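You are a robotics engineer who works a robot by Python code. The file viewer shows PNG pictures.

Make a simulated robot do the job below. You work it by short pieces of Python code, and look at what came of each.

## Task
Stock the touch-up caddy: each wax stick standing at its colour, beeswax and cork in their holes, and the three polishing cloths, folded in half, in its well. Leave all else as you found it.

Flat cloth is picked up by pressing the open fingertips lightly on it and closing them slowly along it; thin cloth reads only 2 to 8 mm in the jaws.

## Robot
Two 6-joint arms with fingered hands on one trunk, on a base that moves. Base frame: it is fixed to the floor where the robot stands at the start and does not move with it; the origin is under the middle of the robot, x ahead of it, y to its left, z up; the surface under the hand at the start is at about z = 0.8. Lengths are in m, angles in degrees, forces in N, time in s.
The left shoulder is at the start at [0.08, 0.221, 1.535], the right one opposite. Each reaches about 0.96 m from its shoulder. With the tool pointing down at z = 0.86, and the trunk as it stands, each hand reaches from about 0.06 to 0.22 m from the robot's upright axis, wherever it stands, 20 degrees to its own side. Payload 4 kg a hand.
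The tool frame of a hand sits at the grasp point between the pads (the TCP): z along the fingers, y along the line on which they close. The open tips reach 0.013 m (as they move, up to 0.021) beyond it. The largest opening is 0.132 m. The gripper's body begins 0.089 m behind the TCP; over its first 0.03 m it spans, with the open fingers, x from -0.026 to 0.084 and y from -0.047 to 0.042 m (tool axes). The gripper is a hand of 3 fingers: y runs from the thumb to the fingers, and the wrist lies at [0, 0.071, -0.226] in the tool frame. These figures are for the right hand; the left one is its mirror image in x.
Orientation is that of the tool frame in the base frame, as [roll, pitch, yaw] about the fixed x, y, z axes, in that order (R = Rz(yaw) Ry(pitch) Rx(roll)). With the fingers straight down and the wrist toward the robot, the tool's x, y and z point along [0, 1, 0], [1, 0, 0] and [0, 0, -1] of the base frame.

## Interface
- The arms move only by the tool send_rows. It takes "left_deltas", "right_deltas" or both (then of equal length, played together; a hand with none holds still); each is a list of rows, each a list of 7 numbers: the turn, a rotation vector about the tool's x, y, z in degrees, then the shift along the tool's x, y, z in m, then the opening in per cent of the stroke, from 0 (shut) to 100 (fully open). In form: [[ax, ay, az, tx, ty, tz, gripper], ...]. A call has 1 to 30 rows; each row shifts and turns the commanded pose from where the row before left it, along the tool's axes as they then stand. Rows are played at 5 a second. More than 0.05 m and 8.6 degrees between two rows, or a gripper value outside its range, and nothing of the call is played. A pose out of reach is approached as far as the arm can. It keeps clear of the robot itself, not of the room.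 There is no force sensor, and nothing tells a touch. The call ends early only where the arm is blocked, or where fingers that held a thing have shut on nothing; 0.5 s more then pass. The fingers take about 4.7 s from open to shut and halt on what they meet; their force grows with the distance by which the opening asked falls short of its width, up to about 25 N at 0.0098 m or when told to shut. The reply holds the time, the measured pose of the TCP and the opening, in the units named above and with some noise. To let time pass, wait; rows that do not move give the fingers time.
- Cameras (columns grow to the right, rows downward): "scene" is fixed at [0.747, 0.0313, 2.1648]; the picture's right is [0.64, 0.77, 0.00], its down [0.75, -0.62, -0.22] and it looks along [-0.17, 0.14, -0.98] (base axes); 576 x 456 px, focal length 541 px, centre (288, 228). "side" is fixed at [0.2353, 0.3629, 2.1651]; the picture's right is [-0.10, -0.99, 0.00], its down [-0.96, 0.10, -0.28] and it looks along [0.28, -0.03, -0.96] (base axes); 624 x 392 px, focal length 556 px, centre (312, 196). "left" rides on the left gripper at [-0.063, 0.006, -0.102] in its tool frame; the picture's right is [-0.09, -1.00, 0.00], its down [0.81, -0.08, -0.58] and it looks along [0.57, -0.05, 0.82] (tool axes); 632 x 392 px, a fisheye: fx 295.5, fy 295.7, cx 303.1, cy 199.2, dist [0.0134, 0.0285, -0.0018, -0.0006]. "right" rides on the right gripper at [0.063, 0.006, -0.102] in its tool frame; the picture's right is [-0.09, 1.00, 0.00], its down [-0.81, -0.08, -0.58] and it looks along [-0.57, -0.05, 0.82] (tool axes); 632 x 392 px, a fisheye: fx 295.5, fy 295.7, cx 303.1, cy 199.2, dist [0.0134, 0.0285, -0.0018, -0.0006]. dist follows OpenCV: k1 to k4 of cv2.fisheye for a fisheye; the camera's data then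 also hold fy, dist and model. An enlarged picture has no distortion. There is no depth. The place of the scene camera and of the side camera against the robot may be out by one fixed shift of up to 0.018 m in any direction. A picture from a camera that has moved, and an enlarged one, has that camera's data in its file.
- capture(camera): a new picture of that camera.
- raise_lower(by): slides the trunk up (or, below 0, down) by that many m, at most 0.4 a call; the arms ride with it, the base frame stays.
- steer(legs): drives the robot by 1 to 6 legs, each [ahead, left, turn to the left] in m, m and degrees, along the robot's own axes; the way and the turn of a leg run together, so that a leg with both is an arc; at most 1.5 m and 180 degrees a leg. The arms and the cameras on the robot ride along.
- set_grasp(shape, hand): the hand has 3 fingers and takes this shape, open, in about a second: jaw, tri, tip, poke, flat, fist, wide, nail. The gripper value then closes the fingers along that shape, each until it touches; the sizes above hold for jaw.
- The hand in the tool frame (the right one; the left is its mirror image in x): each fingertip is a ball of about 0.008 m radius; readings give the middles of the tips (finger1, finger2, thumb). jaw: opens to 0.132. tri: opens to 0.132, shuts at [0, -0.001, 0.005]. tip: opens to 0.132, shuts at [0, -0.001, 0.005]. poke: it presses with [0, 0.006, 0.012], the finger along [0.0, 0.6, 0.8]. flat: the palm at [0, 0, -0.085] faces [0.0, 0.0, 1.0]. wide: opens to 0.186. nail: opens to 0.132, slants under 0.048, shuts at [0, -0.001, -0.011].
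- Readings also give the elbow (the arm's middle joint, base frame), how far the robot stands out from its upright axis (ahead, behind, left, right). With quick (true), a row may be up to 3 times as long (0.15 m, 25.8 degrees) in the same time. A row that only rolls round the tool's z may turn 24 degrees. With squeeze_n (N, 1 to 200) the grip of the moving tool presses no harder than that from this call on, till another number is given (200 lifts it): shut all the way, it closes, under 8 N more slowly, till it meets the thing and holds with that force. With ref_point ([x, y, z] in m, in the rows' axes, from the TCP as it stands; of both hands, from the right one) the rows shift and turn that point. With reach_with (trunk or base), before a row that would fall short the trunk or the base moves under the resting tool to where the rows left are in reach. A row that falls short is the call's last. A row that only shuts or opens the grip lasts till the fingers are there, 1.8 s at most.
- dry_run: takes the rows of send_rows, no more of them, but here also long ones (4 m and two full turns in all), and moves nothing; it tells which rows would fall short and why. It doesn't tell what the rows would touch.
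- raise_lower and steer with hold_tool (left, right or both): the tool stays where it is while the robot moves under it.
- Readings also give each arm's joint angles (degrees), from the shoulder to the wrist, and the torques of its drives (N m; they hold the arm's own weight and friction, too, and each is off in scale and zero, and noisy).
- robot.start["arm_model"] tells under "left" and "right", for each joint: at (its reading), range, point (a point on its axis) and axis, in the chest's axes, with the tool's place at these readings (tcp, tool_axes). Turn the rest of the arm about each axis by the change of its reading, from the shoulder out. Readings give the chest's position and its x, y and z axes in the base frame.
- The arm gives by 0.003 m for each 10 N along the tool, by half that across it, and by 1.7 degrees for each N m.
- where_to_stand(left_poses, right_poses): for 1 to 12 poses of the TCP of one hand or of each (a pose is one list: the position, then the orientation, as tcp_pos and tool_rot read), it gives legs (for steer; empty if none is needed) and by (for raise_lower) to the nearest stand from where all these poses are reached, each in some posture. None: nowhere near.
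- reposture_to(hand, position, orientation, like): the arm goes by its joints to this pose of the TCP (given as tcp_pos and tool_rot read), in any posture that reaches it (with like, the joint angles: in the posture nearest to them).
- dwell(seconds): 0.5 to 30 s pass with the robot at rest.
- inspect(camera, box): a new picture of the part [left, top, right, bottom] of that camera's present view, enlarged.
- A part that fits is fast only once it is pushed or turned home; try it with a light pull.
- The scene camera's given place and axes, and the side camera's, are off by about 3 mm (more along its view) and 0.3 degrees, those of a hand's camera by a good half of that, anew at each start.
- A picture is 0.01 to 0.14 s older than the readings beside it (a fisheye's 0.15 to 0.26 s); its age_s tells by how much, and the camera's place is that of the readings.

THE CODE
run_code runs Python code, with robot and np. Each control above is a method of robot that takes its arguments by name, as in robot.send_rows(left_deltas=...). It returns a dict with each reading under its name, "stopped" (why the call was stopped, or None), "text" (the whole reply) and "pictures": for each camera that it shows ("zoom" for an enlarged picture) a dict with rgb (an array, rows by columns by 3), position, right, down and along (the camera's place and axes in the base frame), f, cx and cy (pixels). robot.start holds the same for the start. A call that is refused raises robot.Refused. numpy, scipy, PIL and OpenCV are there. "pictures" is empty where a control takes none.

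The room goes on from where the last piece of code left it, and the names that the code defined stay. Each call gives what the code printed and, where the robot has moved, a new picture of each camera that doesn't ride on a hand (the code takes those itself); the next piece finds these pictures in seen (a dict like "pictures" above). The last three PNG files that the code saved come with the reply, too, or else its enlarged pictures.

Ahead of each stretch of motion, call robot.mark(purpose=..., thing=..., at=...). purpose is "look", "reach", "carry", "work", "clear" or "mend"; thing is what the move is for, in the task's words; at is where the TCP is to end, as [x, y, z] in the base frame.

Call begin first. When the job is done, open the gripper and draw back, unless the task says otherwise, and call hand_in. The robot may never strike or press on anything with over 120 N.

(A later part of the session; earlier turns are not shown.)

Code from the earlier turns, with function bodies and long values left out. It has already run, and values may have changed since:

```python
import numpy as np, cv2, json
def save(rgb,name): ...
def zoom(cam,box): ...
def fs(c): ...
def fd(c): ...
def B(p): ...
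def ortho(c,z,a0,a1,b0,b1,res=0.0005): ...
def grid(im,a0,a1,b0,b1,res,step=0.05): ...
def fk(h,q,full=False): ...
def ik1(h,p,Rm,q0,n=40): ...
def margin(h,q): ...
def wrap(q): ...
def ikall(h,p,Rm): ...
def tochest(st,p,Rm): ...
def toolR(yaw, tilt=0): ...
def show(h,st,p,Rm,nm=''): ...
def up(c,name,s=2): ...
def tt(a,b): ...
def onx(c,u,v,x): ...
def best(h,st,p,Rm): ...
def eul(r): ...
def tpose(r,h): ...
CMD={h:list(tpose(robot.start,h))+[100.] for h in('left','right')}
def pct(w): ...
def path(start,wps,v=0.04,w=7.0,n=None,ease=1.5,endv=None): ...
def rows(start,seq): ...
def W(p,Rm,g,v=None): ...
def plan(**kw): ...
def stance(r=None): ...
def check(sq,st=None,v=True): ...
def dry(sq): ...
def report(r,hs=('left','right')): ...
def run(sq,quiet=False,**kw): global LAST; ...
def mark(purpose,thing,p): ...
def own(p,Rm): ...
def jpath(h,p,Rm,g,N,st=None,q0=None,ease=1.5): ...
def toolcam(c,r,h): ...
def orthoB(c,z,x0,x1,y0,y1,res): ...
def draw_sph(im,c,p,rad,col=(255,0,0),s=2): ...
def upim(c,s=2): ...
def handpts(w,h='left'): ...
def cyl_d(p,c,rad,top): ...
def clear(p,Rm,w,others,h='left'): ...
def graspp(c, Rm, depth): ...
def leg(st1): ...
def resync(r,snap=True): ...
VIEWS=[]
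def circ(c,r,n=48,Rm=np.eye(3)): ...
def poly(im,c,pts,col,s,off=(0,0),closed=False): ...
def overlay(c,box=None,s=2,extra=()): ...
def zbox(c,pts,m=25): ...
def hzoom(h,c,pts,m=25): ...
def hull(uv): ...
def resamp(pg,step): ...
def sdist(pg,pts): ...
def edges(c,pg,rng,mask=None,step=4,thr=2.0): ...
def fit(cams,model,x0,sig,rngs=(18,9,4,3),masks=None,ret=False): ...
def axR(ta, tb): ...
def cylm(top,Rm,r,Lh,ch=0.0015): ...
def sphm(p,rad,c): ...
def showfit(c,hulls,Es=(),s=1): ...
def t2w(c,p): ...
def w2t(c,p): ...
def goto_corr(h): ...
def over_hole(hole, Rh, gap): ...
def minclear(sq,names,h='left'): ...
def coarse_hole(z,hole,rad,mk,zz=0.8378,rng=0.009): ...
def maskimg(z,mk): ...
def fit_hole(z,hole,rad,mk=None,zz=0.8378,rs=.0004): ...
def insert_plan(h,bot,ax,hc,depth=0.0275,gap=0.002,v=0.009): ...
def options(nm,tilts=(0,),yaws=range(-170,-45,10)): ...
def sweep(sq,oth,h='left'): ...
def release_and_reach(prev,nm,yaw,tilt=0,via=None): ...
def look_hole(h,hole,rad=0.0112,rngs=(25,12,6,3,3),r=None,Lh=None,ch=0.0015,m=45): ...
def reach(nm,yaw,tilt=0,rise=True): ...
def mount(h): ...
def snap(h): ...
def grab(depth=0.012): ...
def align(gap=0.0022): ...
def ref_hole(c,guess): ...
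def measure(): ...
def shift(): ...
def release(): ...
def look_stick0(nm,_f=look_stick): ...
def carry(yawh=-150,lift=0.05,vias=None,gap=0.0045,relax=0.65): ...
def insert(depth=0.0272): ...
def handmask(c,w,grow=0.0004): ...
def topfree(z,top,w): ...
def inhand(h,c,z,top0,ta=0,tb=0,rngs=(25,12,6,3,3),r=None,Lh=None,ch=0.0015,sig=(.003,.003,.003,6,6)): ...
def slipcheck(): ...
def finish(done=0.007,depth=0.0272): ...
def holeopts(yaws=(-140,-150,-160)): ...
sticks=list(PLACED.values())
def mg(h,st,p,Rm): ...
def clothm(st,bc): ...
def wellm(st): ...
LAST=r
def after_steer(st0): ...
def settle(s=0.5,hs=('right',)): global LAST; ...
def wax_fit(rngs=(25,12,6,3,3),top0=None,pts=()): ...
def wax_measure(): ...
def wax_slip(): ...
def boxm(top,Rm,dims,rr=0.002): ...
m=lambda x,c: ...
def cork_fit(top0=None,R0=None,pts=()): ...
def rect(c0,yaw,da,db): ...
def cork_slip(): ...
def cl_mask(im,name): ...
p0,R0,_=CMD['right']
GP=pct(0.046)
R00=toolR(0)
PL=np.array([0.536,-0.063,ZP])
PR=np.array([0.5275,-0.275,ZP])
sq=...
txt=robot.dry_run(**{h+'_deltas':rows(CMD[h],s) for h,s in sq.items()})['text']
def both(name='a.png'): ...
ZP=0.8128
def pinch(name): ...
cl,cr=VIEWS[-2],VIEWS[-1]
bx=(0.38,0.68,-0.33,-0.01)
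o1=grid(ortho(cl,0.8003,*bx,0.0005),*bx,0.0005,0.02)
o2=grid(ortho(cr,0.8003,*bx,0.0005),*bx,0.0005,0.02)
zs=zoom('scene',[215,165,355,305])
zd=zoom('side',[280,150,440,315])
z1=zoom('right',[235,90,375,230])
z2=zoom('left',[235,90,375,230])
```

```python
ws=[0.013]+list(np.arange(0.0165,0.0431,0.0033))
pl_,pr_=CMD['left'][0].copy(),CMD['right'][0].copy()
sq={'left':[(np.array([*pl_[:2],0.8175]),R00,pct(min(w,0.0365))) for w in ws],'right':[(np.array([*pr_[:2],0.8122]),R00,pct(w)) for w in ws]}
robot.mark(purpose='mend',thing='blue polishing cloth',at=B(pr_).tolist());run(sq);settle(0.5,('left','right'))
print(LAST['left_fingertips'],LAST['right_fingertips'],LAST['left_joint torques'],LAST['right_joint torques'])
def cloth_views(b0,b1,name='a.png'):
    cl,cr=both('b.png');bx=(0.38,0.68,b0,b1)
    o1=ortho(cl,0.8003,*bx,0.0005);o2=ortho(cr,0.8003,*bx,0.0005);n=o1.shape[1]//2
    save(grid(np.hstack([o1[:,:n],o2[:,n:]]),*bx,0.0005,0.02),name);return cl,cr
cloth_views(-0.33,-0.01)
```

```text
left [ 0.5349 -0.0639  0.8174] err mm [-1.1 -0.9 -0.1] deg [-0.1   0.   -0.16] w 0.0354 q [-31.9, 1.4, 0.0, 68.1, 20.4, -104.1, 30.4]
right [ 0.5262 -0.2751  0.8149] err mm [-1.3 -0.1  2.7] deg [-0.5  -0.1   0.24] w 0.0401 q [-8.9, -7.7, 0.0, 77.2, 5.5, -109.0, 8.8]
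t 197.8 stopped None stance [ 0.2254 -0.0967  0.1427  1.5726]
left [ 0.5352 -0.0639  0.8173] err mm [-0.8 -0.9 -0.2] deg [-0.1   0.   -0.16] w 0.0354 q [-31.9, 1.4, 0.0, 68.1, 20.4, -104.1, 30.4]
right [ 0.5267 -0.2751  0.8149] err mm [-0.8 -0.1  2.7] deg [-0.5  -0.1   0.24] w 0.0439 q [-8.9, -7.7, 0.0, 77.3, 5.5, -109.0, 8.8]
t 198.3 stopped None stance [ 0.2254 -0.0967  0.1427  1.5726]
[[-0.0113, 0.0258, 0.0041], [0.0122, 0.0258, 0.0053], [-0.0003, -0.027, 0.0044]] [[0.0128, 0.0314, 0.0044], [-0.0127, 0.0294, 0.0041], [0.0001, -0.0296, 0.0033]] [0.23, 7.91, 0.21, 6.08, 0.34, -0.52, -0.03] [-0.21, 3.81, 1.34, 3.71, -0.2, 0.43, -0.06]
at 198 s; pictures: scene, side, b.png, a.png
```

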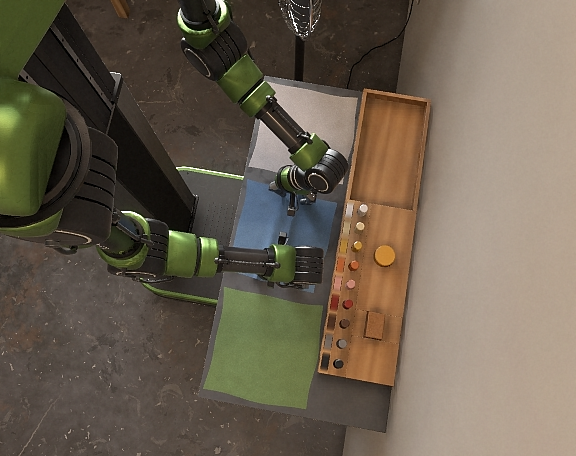

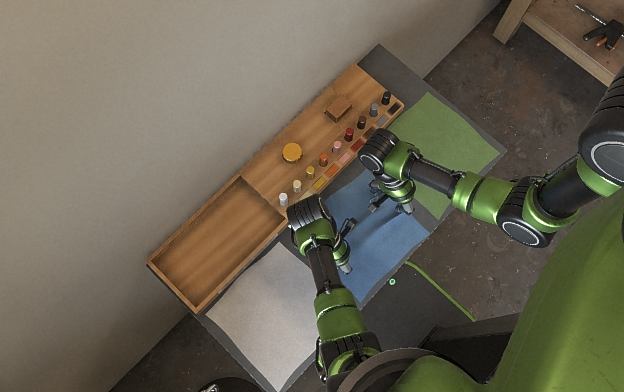

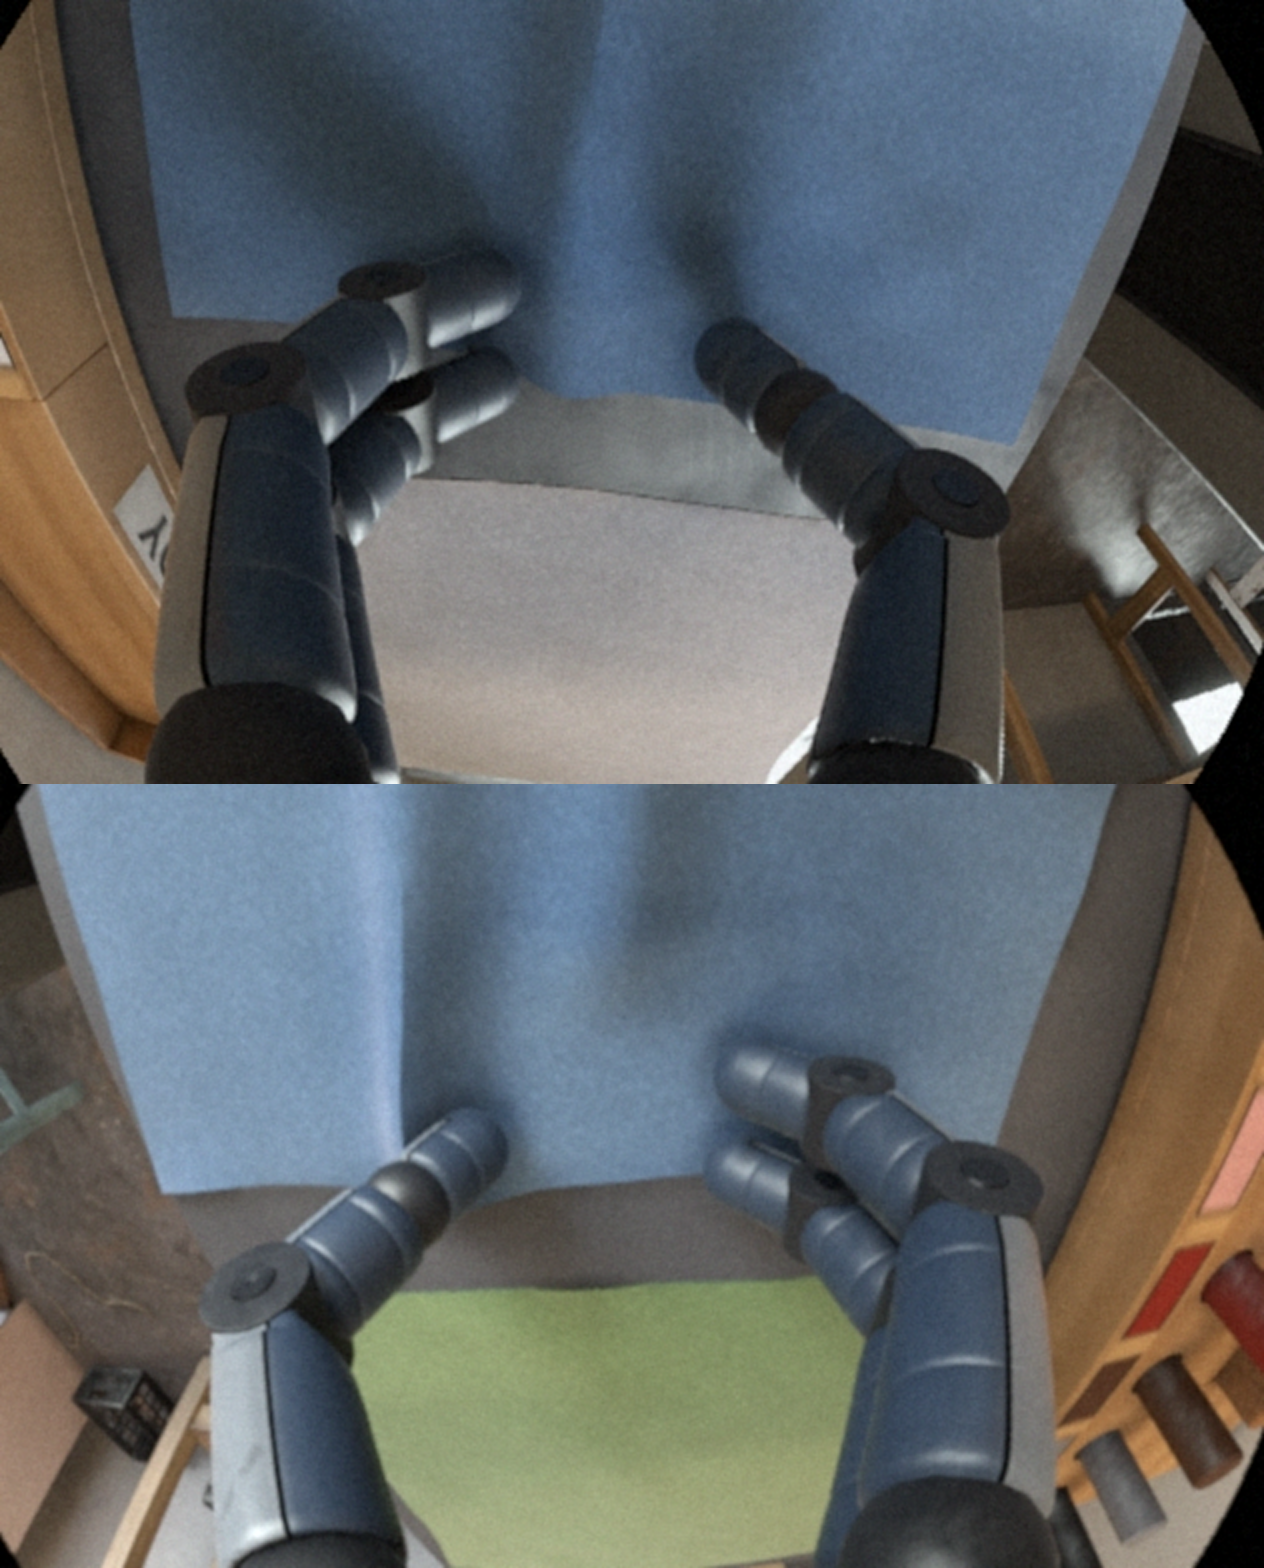

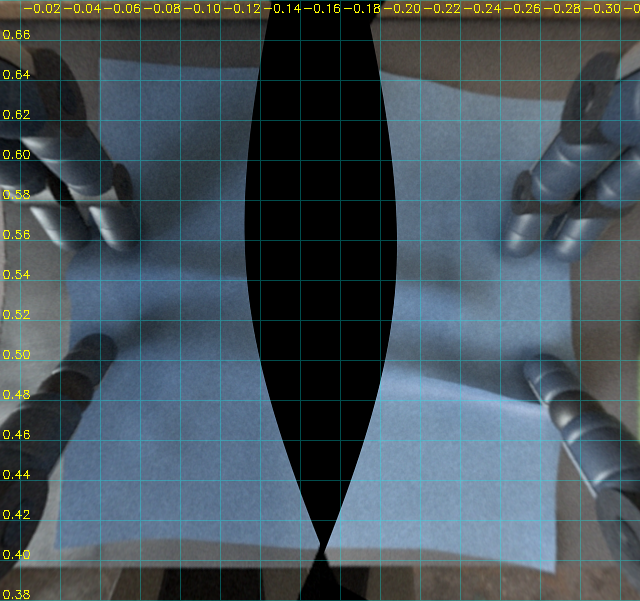

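```python
g36=pct(0.0365);R2=toolR(0,2.2);ZQ=0.8112
pr_=CMD['right'][0].copy();pl_=CMD['left'][0].copy();gr=CMD['right'][2]
PR=np.array([0.5235,-0.2745,ZQ]);PL=np.array([0.530,-0.064,ZQ])
sr=[(pr_+[d,0,0],R00,gr) for d in(0.004,0.010,0.016,0.019,0.019)]+[(pr_+[0.019,0,0.007],R00,gr),(pr_+[0.016,0,0.011],R2,pct(0.040)),(PR+[0.005,0,0.012],R2,g36),(PR+[0,0,0.010],R2,g36),(PR+[0,0,0.005],R2,g36),(PR+[0,0,0.0015],R2,g36),(PR,R2,g36)]
sl_=[(pl_,R00,g36)]*6+[(pl_+[-0.001,0,0.002],R2,g36),(PL+[0.001,0,0.010],R2,g36),(PL+[0,0,0.009],R2,g36),(PL+[0,0,0.005],R2,g36),(PL+[0,0,0.0015],R2,g36),(PL,R2,g36)]
robot.mark(purpose='mend',thing='blue polishing cloth',at=B(PR).tolist());run({'left':sl_,'right':sr})
print(LAST['left_fingertips'],LAST['right_fingertips'],LAST['left_joint torques'],LAST['right_joint torques'])
cloth_views(-0.33,-0.01)
```

```text
left [ 0.5288 -0.0653  0.8147] err mm [-1.2 -1.3  3.5] deg [-0.1   0.6  -0.26] w 0.0364 q [-33.2, -0.1, 0.0, 69.5, 20.2, -102.3, 31.3]
right [ 0.5225 -0.2746  0.8153] err mm [-1.  -0.1  4.1] deg [-0.1   1.    0.34] w 0.0371 q [-9.0, -8.9, 0.0, 78.7, 5.6, -108.1, 8.7]
t 201.3 stopped None stance [ 0.2253 -0.0967  0.1427  1.5728]
[[-0.0113, 0.0258, 0.0041], [0.0122, 0.0258, 0.0053], [-0.0003, -0.027, 0.0044]] [[0.0125, 0.026, 0.0046], [-0.0111, 0.0261, 0.0048], [0.0005, -0.0257, 0.0031]] [0.16, 6.55, 0.27, 4.11, 0.17, 0.82, -0.22] [-0.97, 3.39, 1.36, 3.56, 0.05, 0.97, -0.16]
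at 201 s; pictures: scene, side, b.png, a.png
```

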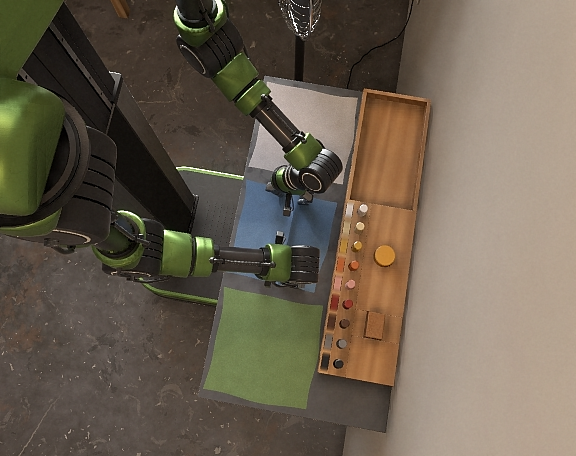

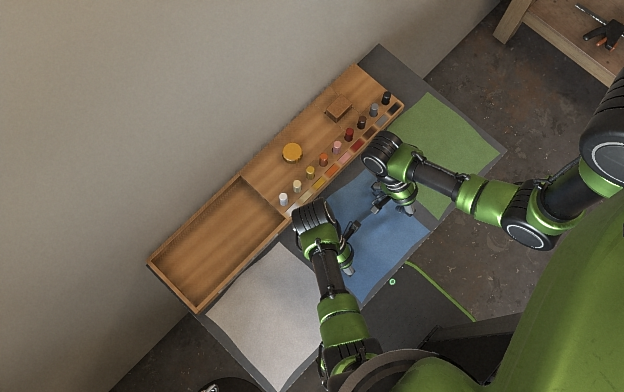

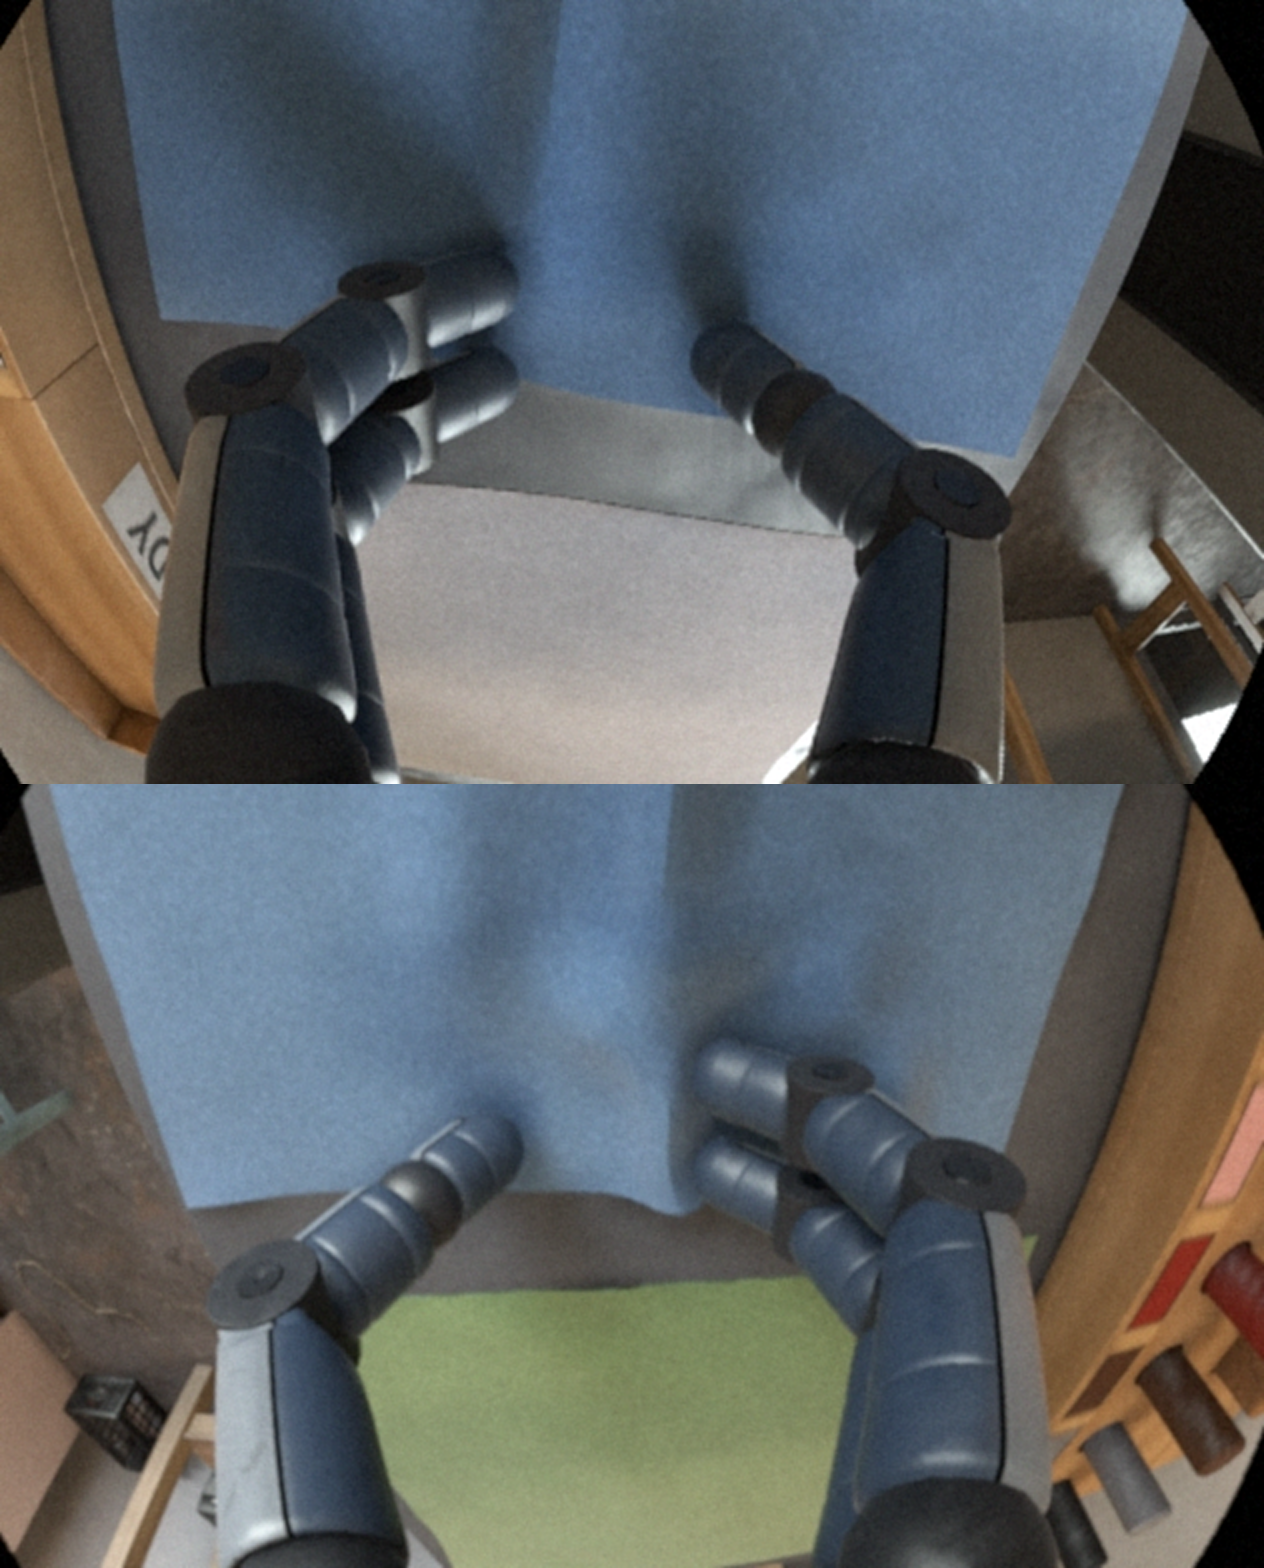

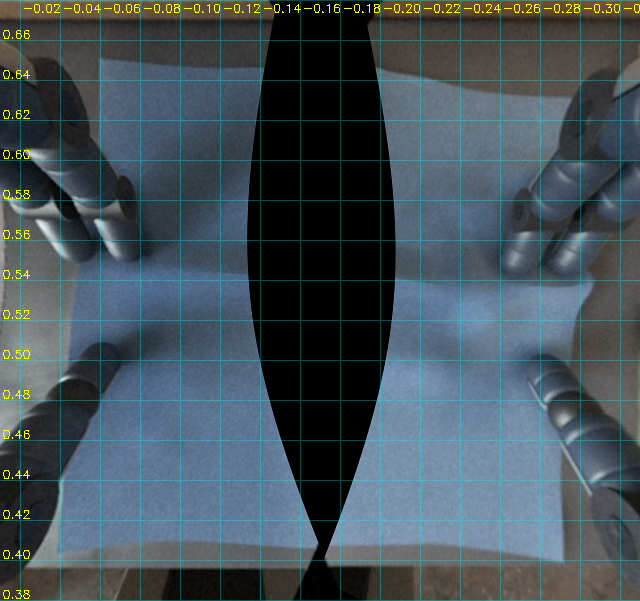

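```python
def close_to(ws,tls,zs,name):
    sq={h:[(np.array([*CMD[h][0][:2],z_]),toolR(0,t_),pct(w)) for w,t_,z_ in zip(ws,tls,zs)] for h in('left','right')}
    mark('work',name+' polishing cloth',(sq['left'][-1][0]+sq['right'][-1][0])/2);run(sq)
    print(LAST['left_fingertips'],LAST['right_fingertips'],LAST['left_joint torques'],LAST['right_joint torques'])
close_to([0.0332,0.0299,0.0266,0.0233,0.020],np.linspace(2.4,3.2,5),[ZQ]*5,'blue')
cloth_views(-0.33,-0.01)
```

```text
left [ 0.5306 -0.0654  0.8145] err mm [ 0.6 -1.4  3.3] deg [ 0.1  -0.1  -0.26] w 0.0177 q [-33.8, -0.9, 0.0, 70.8, 19.5, -101.2, 31.9]
right [ 0.5236 -0.2746  0.8132] err mm [ 0.1 -0.1  2. ] deg [-0.2   0.1  -0.06] w 0.0126 q [-9.2, -10.0, 0.0, 79.7, 5.7, -106.1, 9.3]
t 203.0 stopped None stance [ 0.2254 -0.0967  0.1427  1.5728]
[[-0.0123, 0.0163, 0.0045], [0.0117, 0.0163, 0.005], [0.0004, -0.0145, 0.0022]] [[0.0121, 0.0107, 0.004], [-0.0119, 0.0104, 0.0036], [-0.0001, -0.0093, 0.0011]] [-0.22, 3.28, 0.14, 3.12, 0.19, -0.28, -0.03] [-0.18, 2.6, 0.97, 3.8, -0.01, -0.23, -0.14]
at 203 s; pictures: scene, side, b.png, a.png
```

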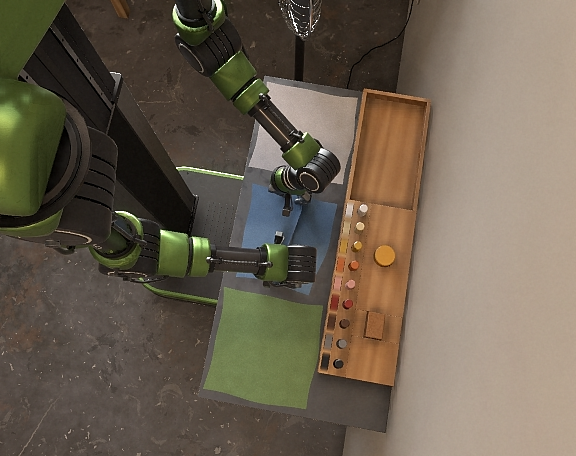

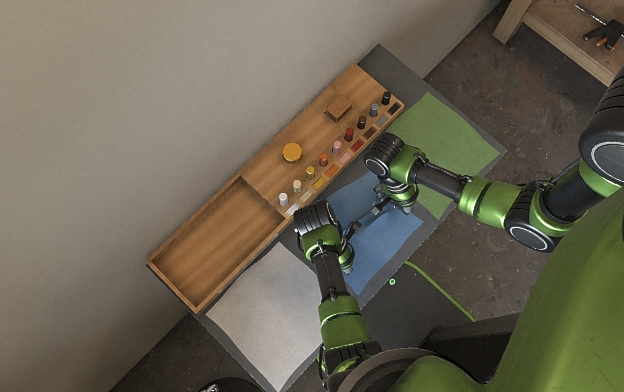

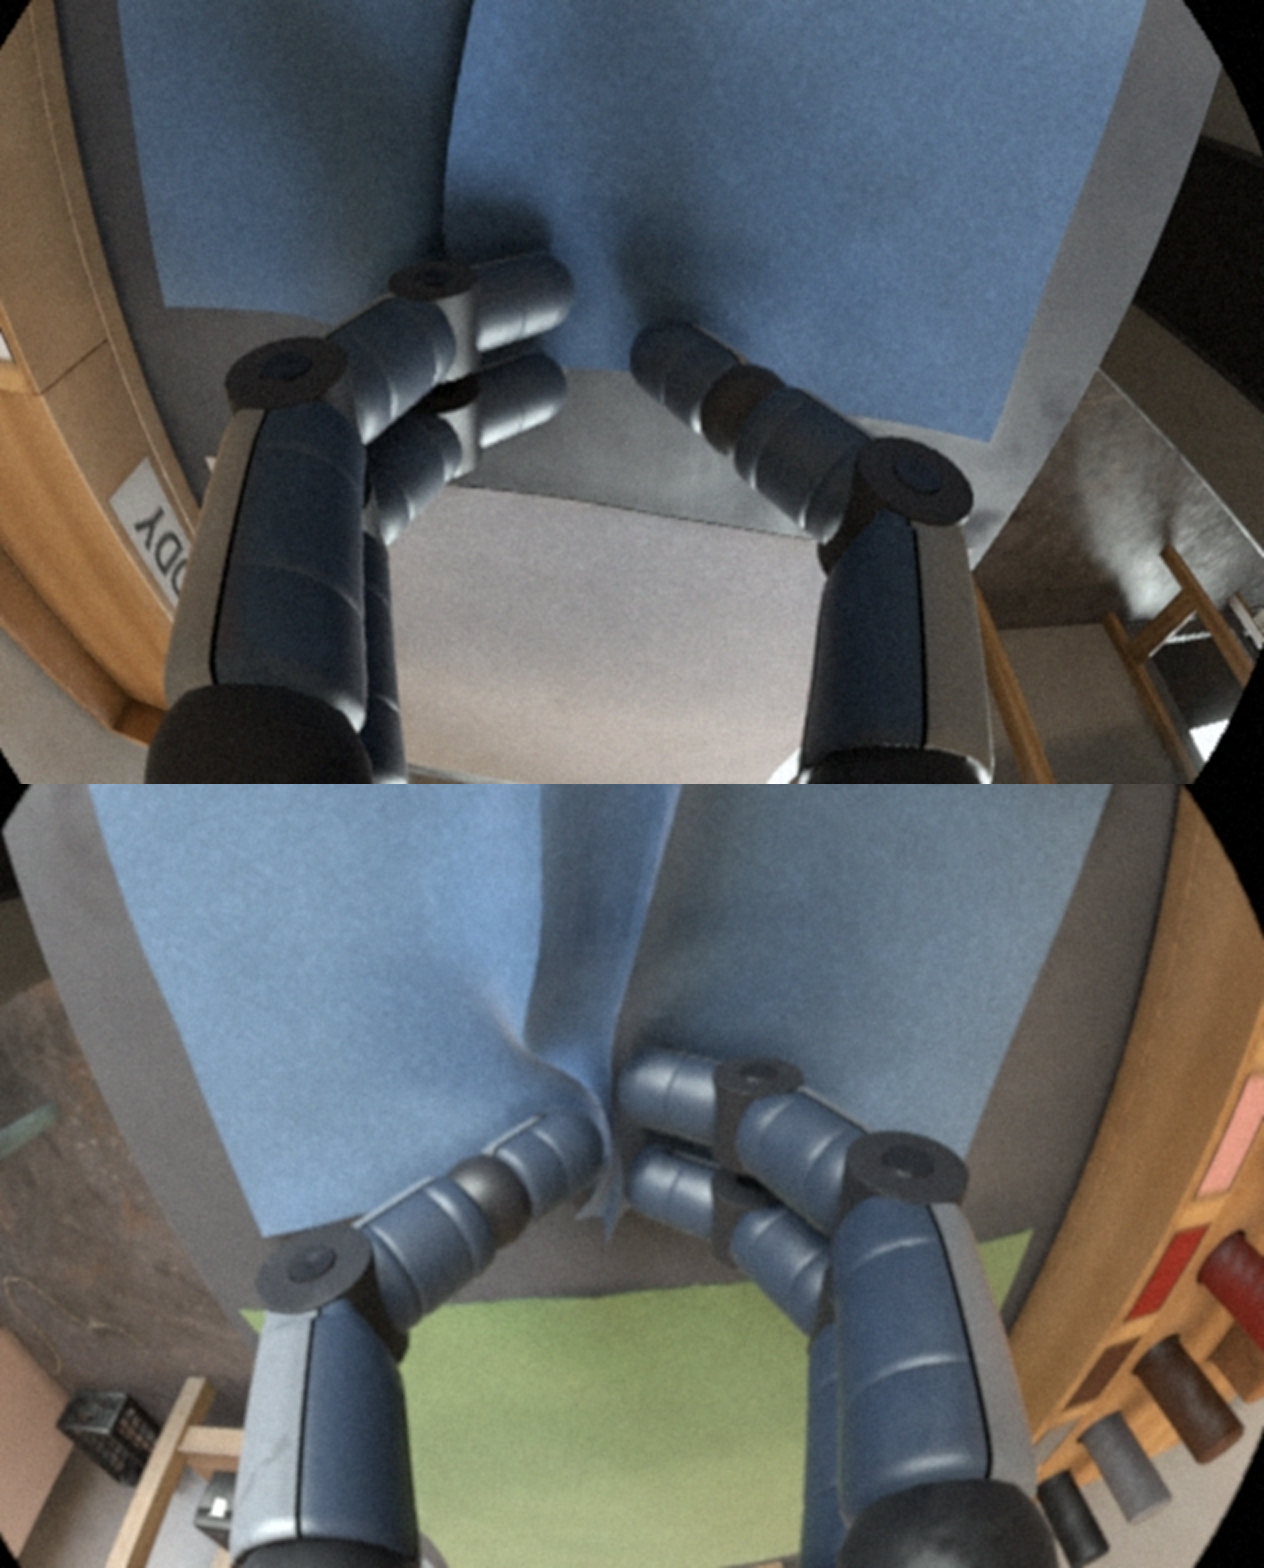

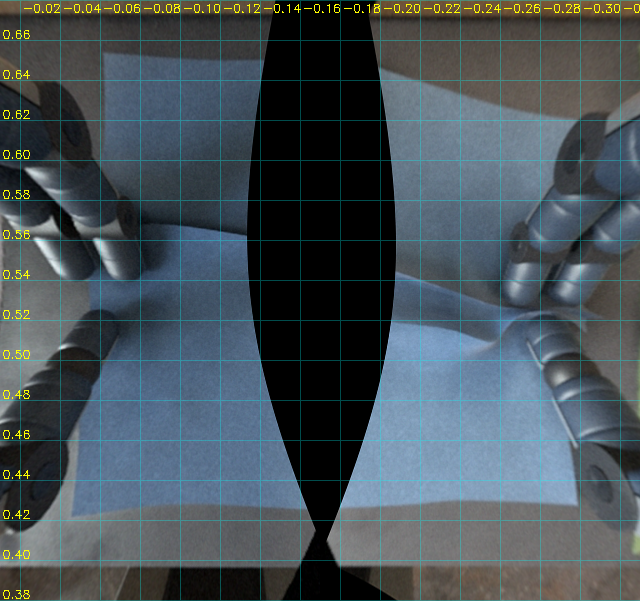

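```python
pl_,Rl_,gl=CMD['left'];pr_,Rr_,_=CMD['right']
PL=np.array([0.5392,-0.073,0.8115]);R1_=toolR(0,1.0);g70=pct(0.070)
s=[(pl_+[0,0,0.010],Rl_,gl),(pl_+[0.002,-0.002,0.022],toolR(0,2),gl+5)]+[(PL+[0,0,0.024],R1_,g) for g in np.linspace(gl+9.5,g70,8)]+[(PL+[0,0,zz],R1_,g70) for zz in(0.02,0.012,0.006,0.002,0)]
robot.mark(purpose='mend',thing='blue polishing cloth',at=B(PL).tolist())
run({'left':s,'right':[(pr_,Rr_,0.)]*len(s)})
print(LAST['left_fingertips'],LAST['right_fingertips'],LAST['left_joint torques'],LAST['right_joint torques'])
cloth_views(-0.33,-0.01)
```

```text
left [ 0.5385 -0.0742  0.8141] err mm [-0.7 -1.2  2.6] deg [ 0.1   0.2  -0.16] w 0.0687 q [-33.3, 2.5, 0.0, 66.3, 20.6, -102.3, 31.4]
right [ 0.5239 -0.2746  0.8129] err mm [ 0.4 -0.1  1.7] deg [-0.3   0.   -0.06] w 0.0105 q [-9.3, -10.0, 0.0, 79.7, 5.6, -105.9, 9.3]
t 207.6 stopped None stance [ 0.2254 -0.0967  0.1427  1.5728]
[[-0.0121, 0.0428, 0.0046], [0.0121, 0.0429, 0.0052], [0.0, -0.0441, 0.0048]] [[0.0116, 0.0075, 0.0029], [-0.0123, 0.0106, 0.0026], [0.0003, -0.0074, 0.0005]] [-0.28, 7.0, 0.25, 3.4, 0.31, 0.46, -0.28] [-0.06, 1.97, 1.22, 3.4, 0.01, -0.5, -0.1]
at 208 s; pictures: scene, side, b.png, a.png
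```

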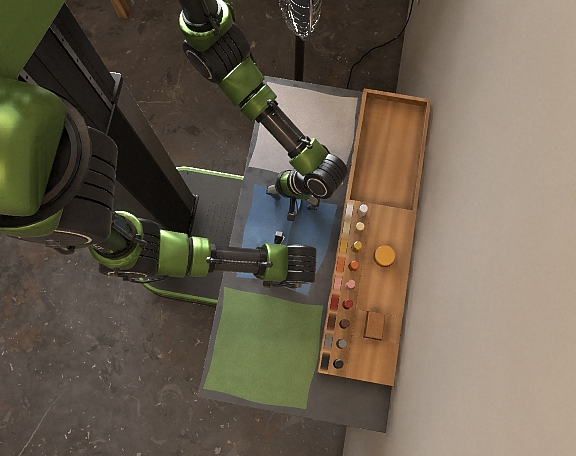

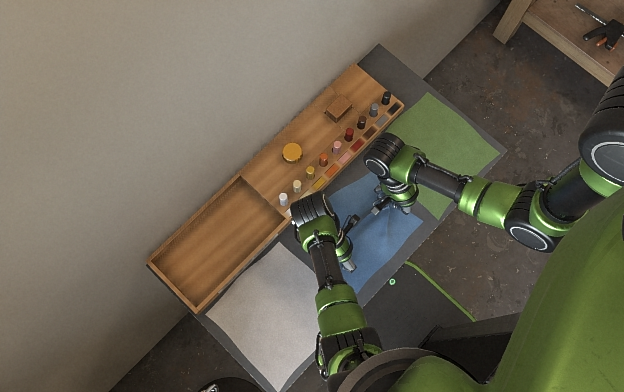

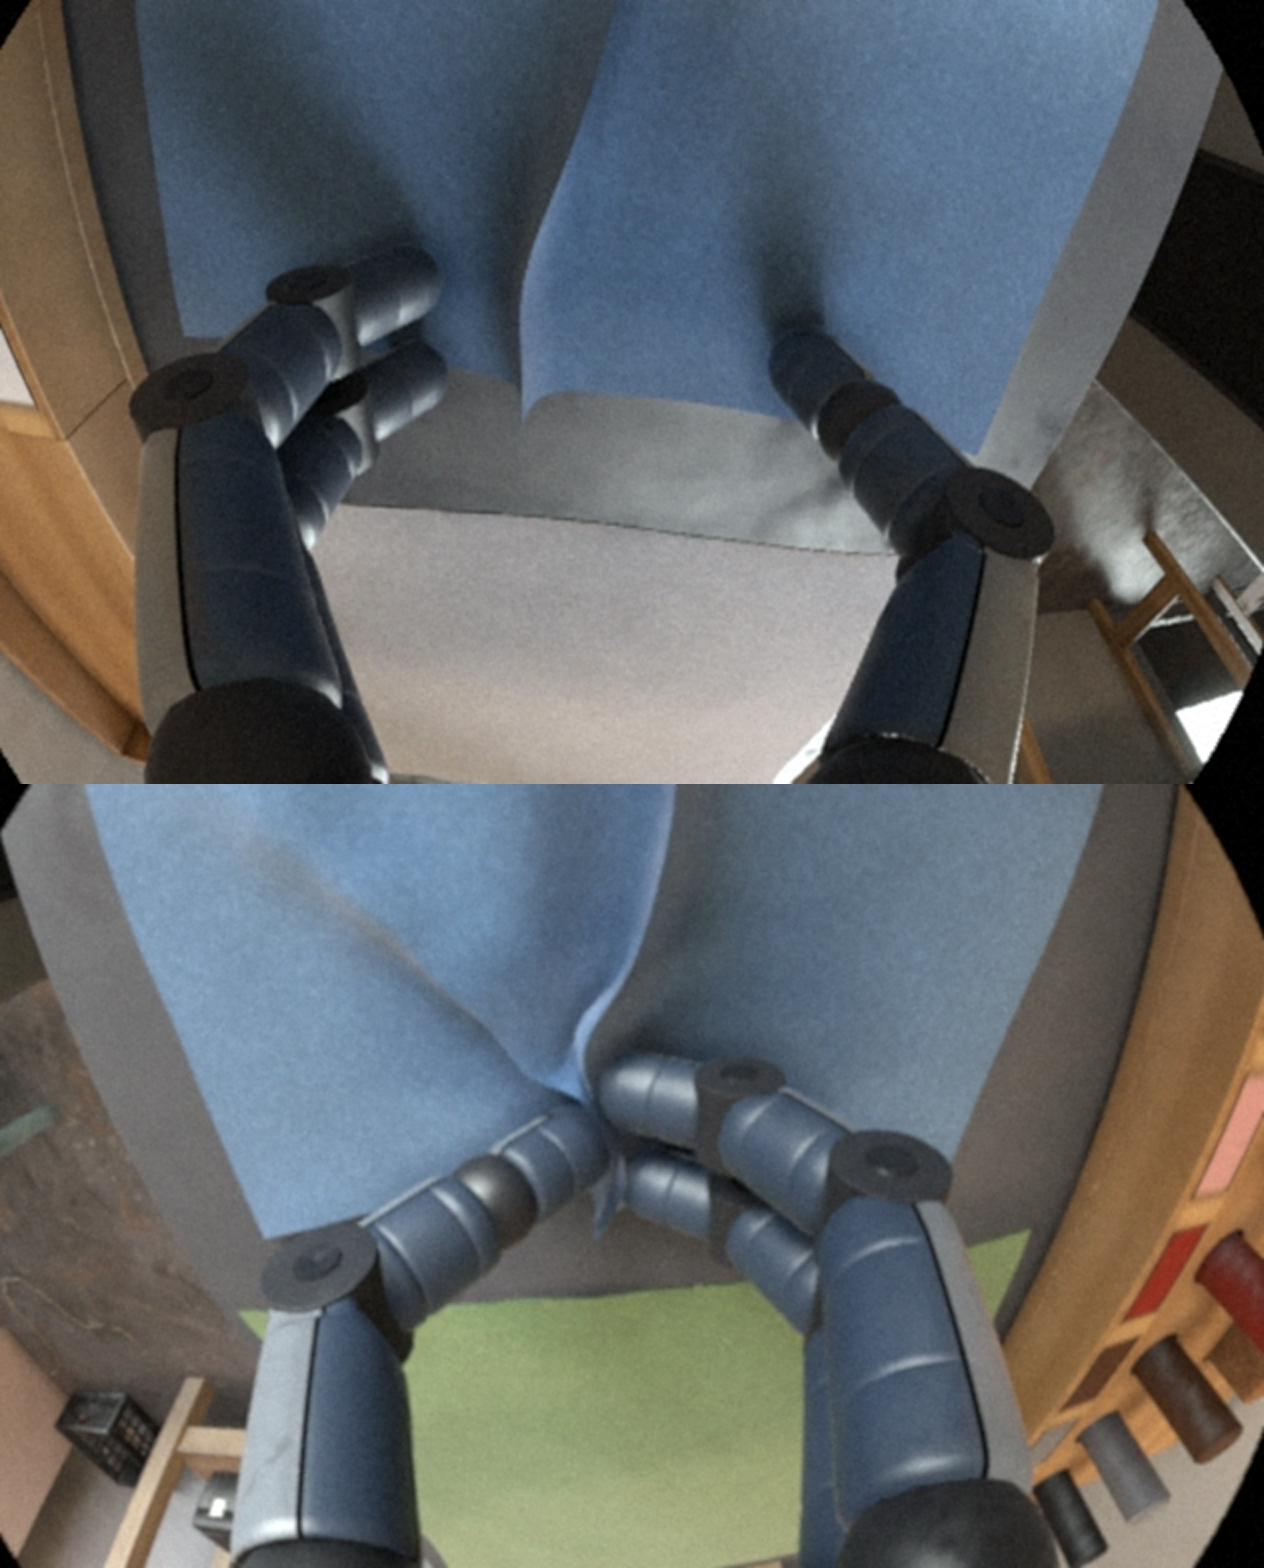

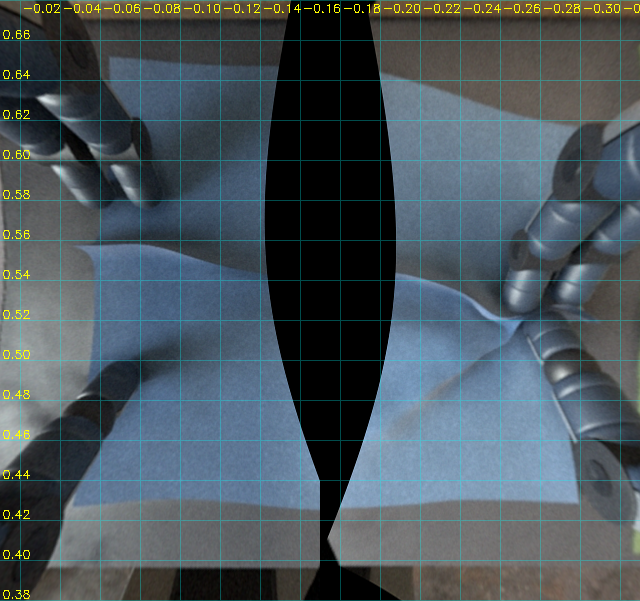

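```python
def edges_ab(c,name,b):
    bx=(0.385,0.666,b-0.003,b+0.003);im=ortho(c,0.8003,*bx,0.0005);mk=cl_mask(im,name).mean(1)>0.5;aa=0.666-np.arange(len(mk))*0.0005
    return aa[mk].min(),aa[mk].max()
pl_,Rl_,gl=CMD['left']
ws=np.arange(0.070-0.0033,0.0465,-0.0033)
run({'left':[(pl_,toolR(0,t_),pct(w)) for w,t_ in zip(ws,np.linspace(1.0,1.4,len(ws)))]})
print(LAST['left_fingertips'],LAST['left_joint torques'])
cloth_views(-0.33,-0.01)
```

```text
left [ 0.5415 -0.0755  0.8146] err mm [ 2.3 -2.5  3.1] deg [-0.1   0.3  -0.16] w 0.0459 q [-33.3, 2.7, 0.0, 66.4, 20.5, -102.2, 31.4]
t 209.7 stopped None stance [ 0.2254 -0.0967  0.1427  1.5727]
[[-0.0119, 0.0336, 0.0064], [0.0121, 0.0316, 0.0057], [-0.0005, -0.031, 0.0049]] [-0.47, 3.06, 0.03, 1.55, 0.5, -0.6, -0.08]
at 210 s; pictures: scene, side, b.png, a.png
```

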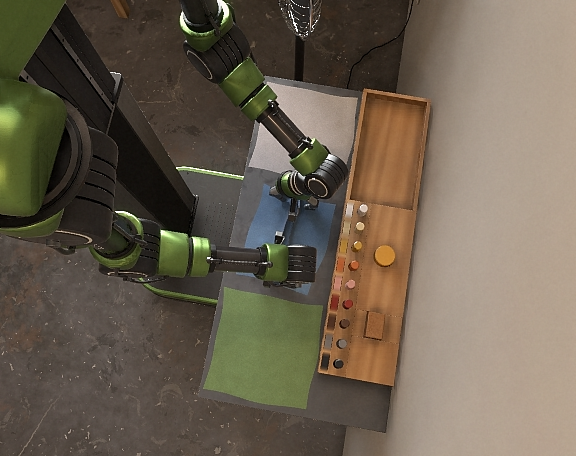

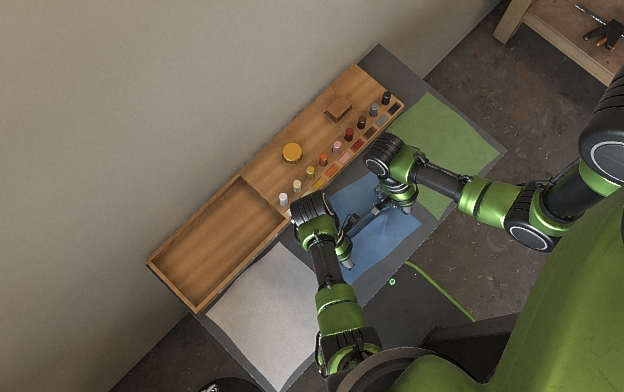

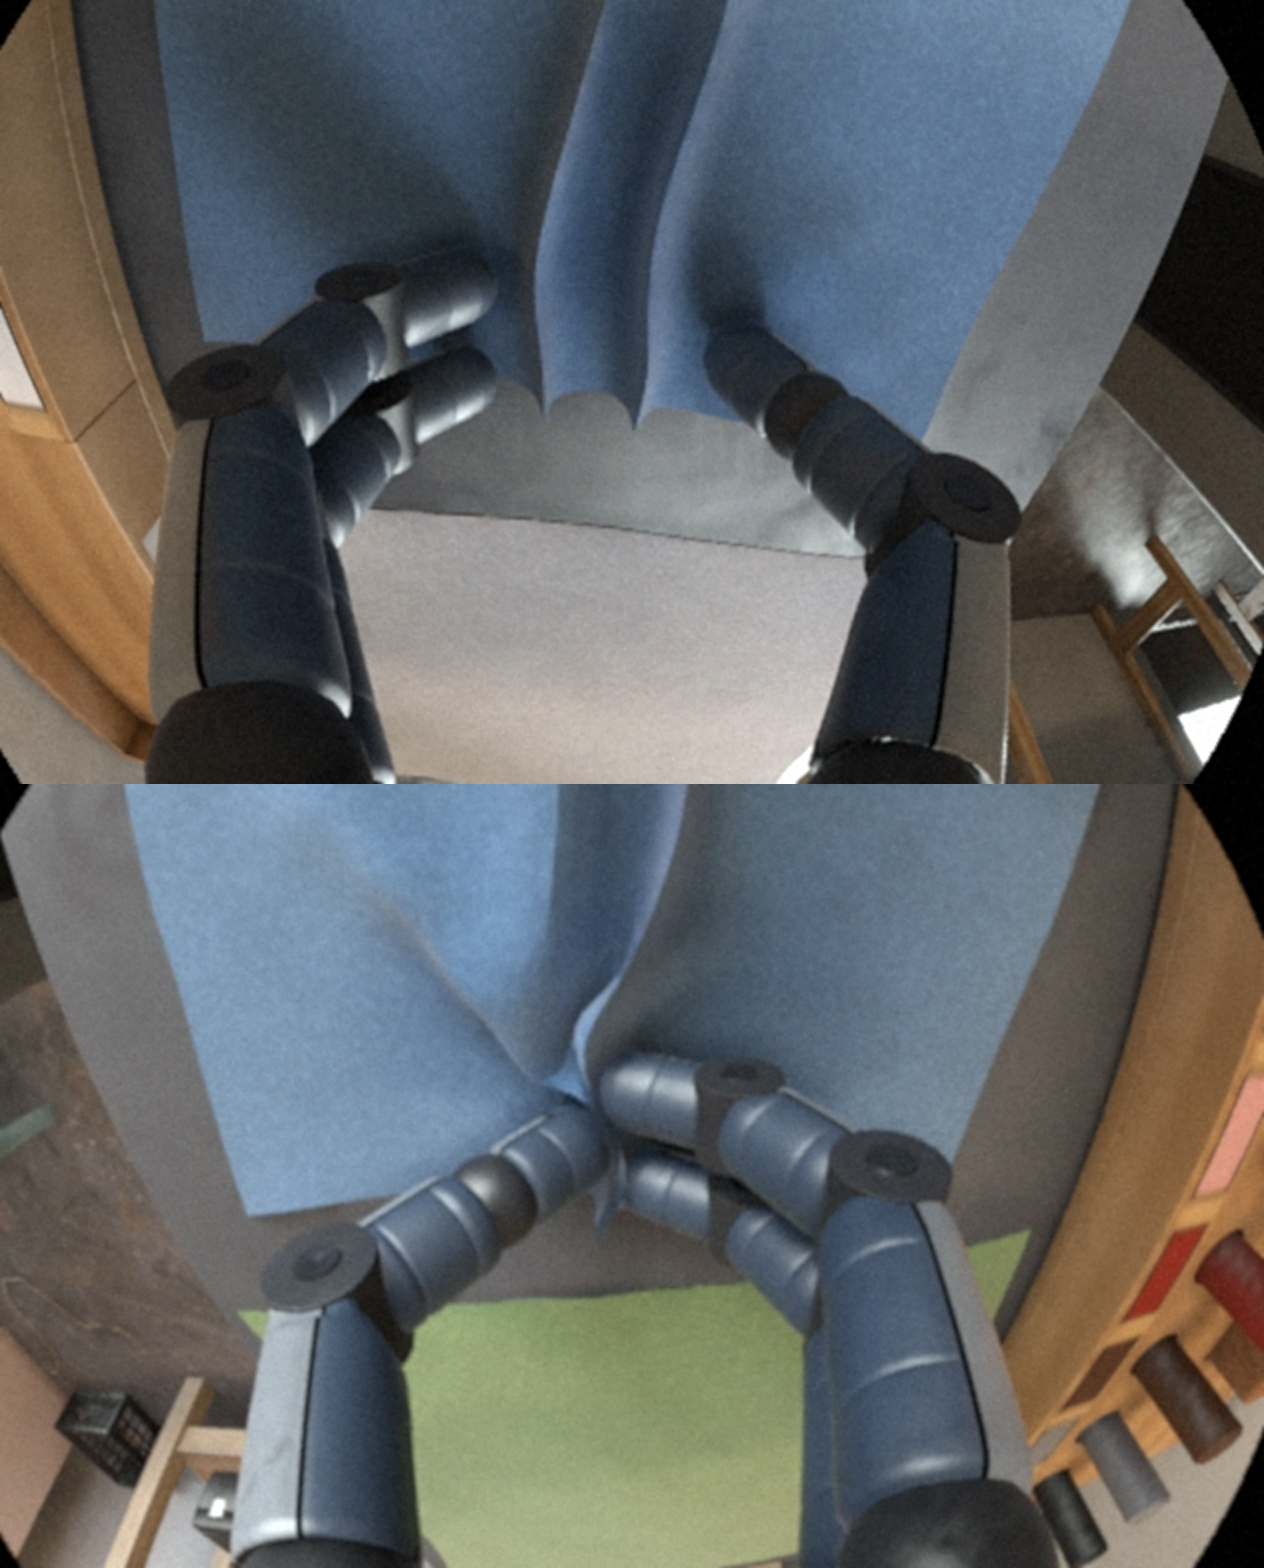

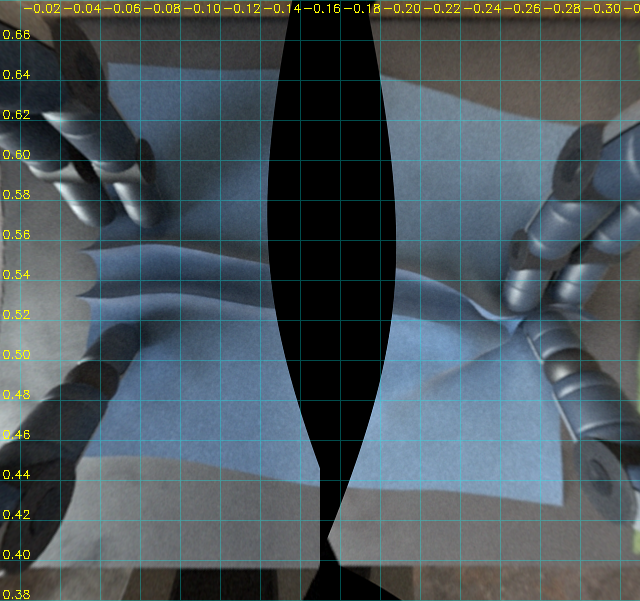

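```python
pl_,Rl_,gl=CMD['left'];PL=np.array([0.5485,-0.0735,0.8158])
s=[(np.array([0.5405,-0.0735,0.8165]),toolR(0,1.5),gl),(PL+[-0.003,0,0.001],toolR(0,1.5),pct(0.043))]
ws=np.arange(0.0397,0.0125,-0.0033)
s+=[(PL-[0,0,np.interp(w,[0.013,0.026],[0.003,0])],toolR(0,np.interp(w,[0.013,0.04],[3,1.6])),pct(w)) for w in ws]
s+=[(s[-1][0],s[-1][1],0.)]*2
mark('work','blue polishing cloth',s[-1][0]);run({'left':s})
print(LAST['left_fingertips'],LAST['left_joint torques'])
cloth_views(-0.33,-0.01)
```

```text
left [ 0.5479 -0.0749  0.8136] err mm [-0.6 -1.4  0.7] deg [-0.2   0.08 -0.16] w 0.0095 q [-33.2, 2.5, 0.0, 66.8, 19.6, -100.9, 31.1]
t 212.9 stopped None stance [ 0.2254 -0.0967  0.1427  1.5726]
[[-0.0119, 0.0073, 0.0023], [0.0125, 0.0076, 0.0016], [0.0008, -0.0048, 0.0011]] [0.37, 7.51, 0.32, 5.5, 0.1, -0.14, -0.03]
at 213 s; pictures: scene, side, b.png, a.png
```

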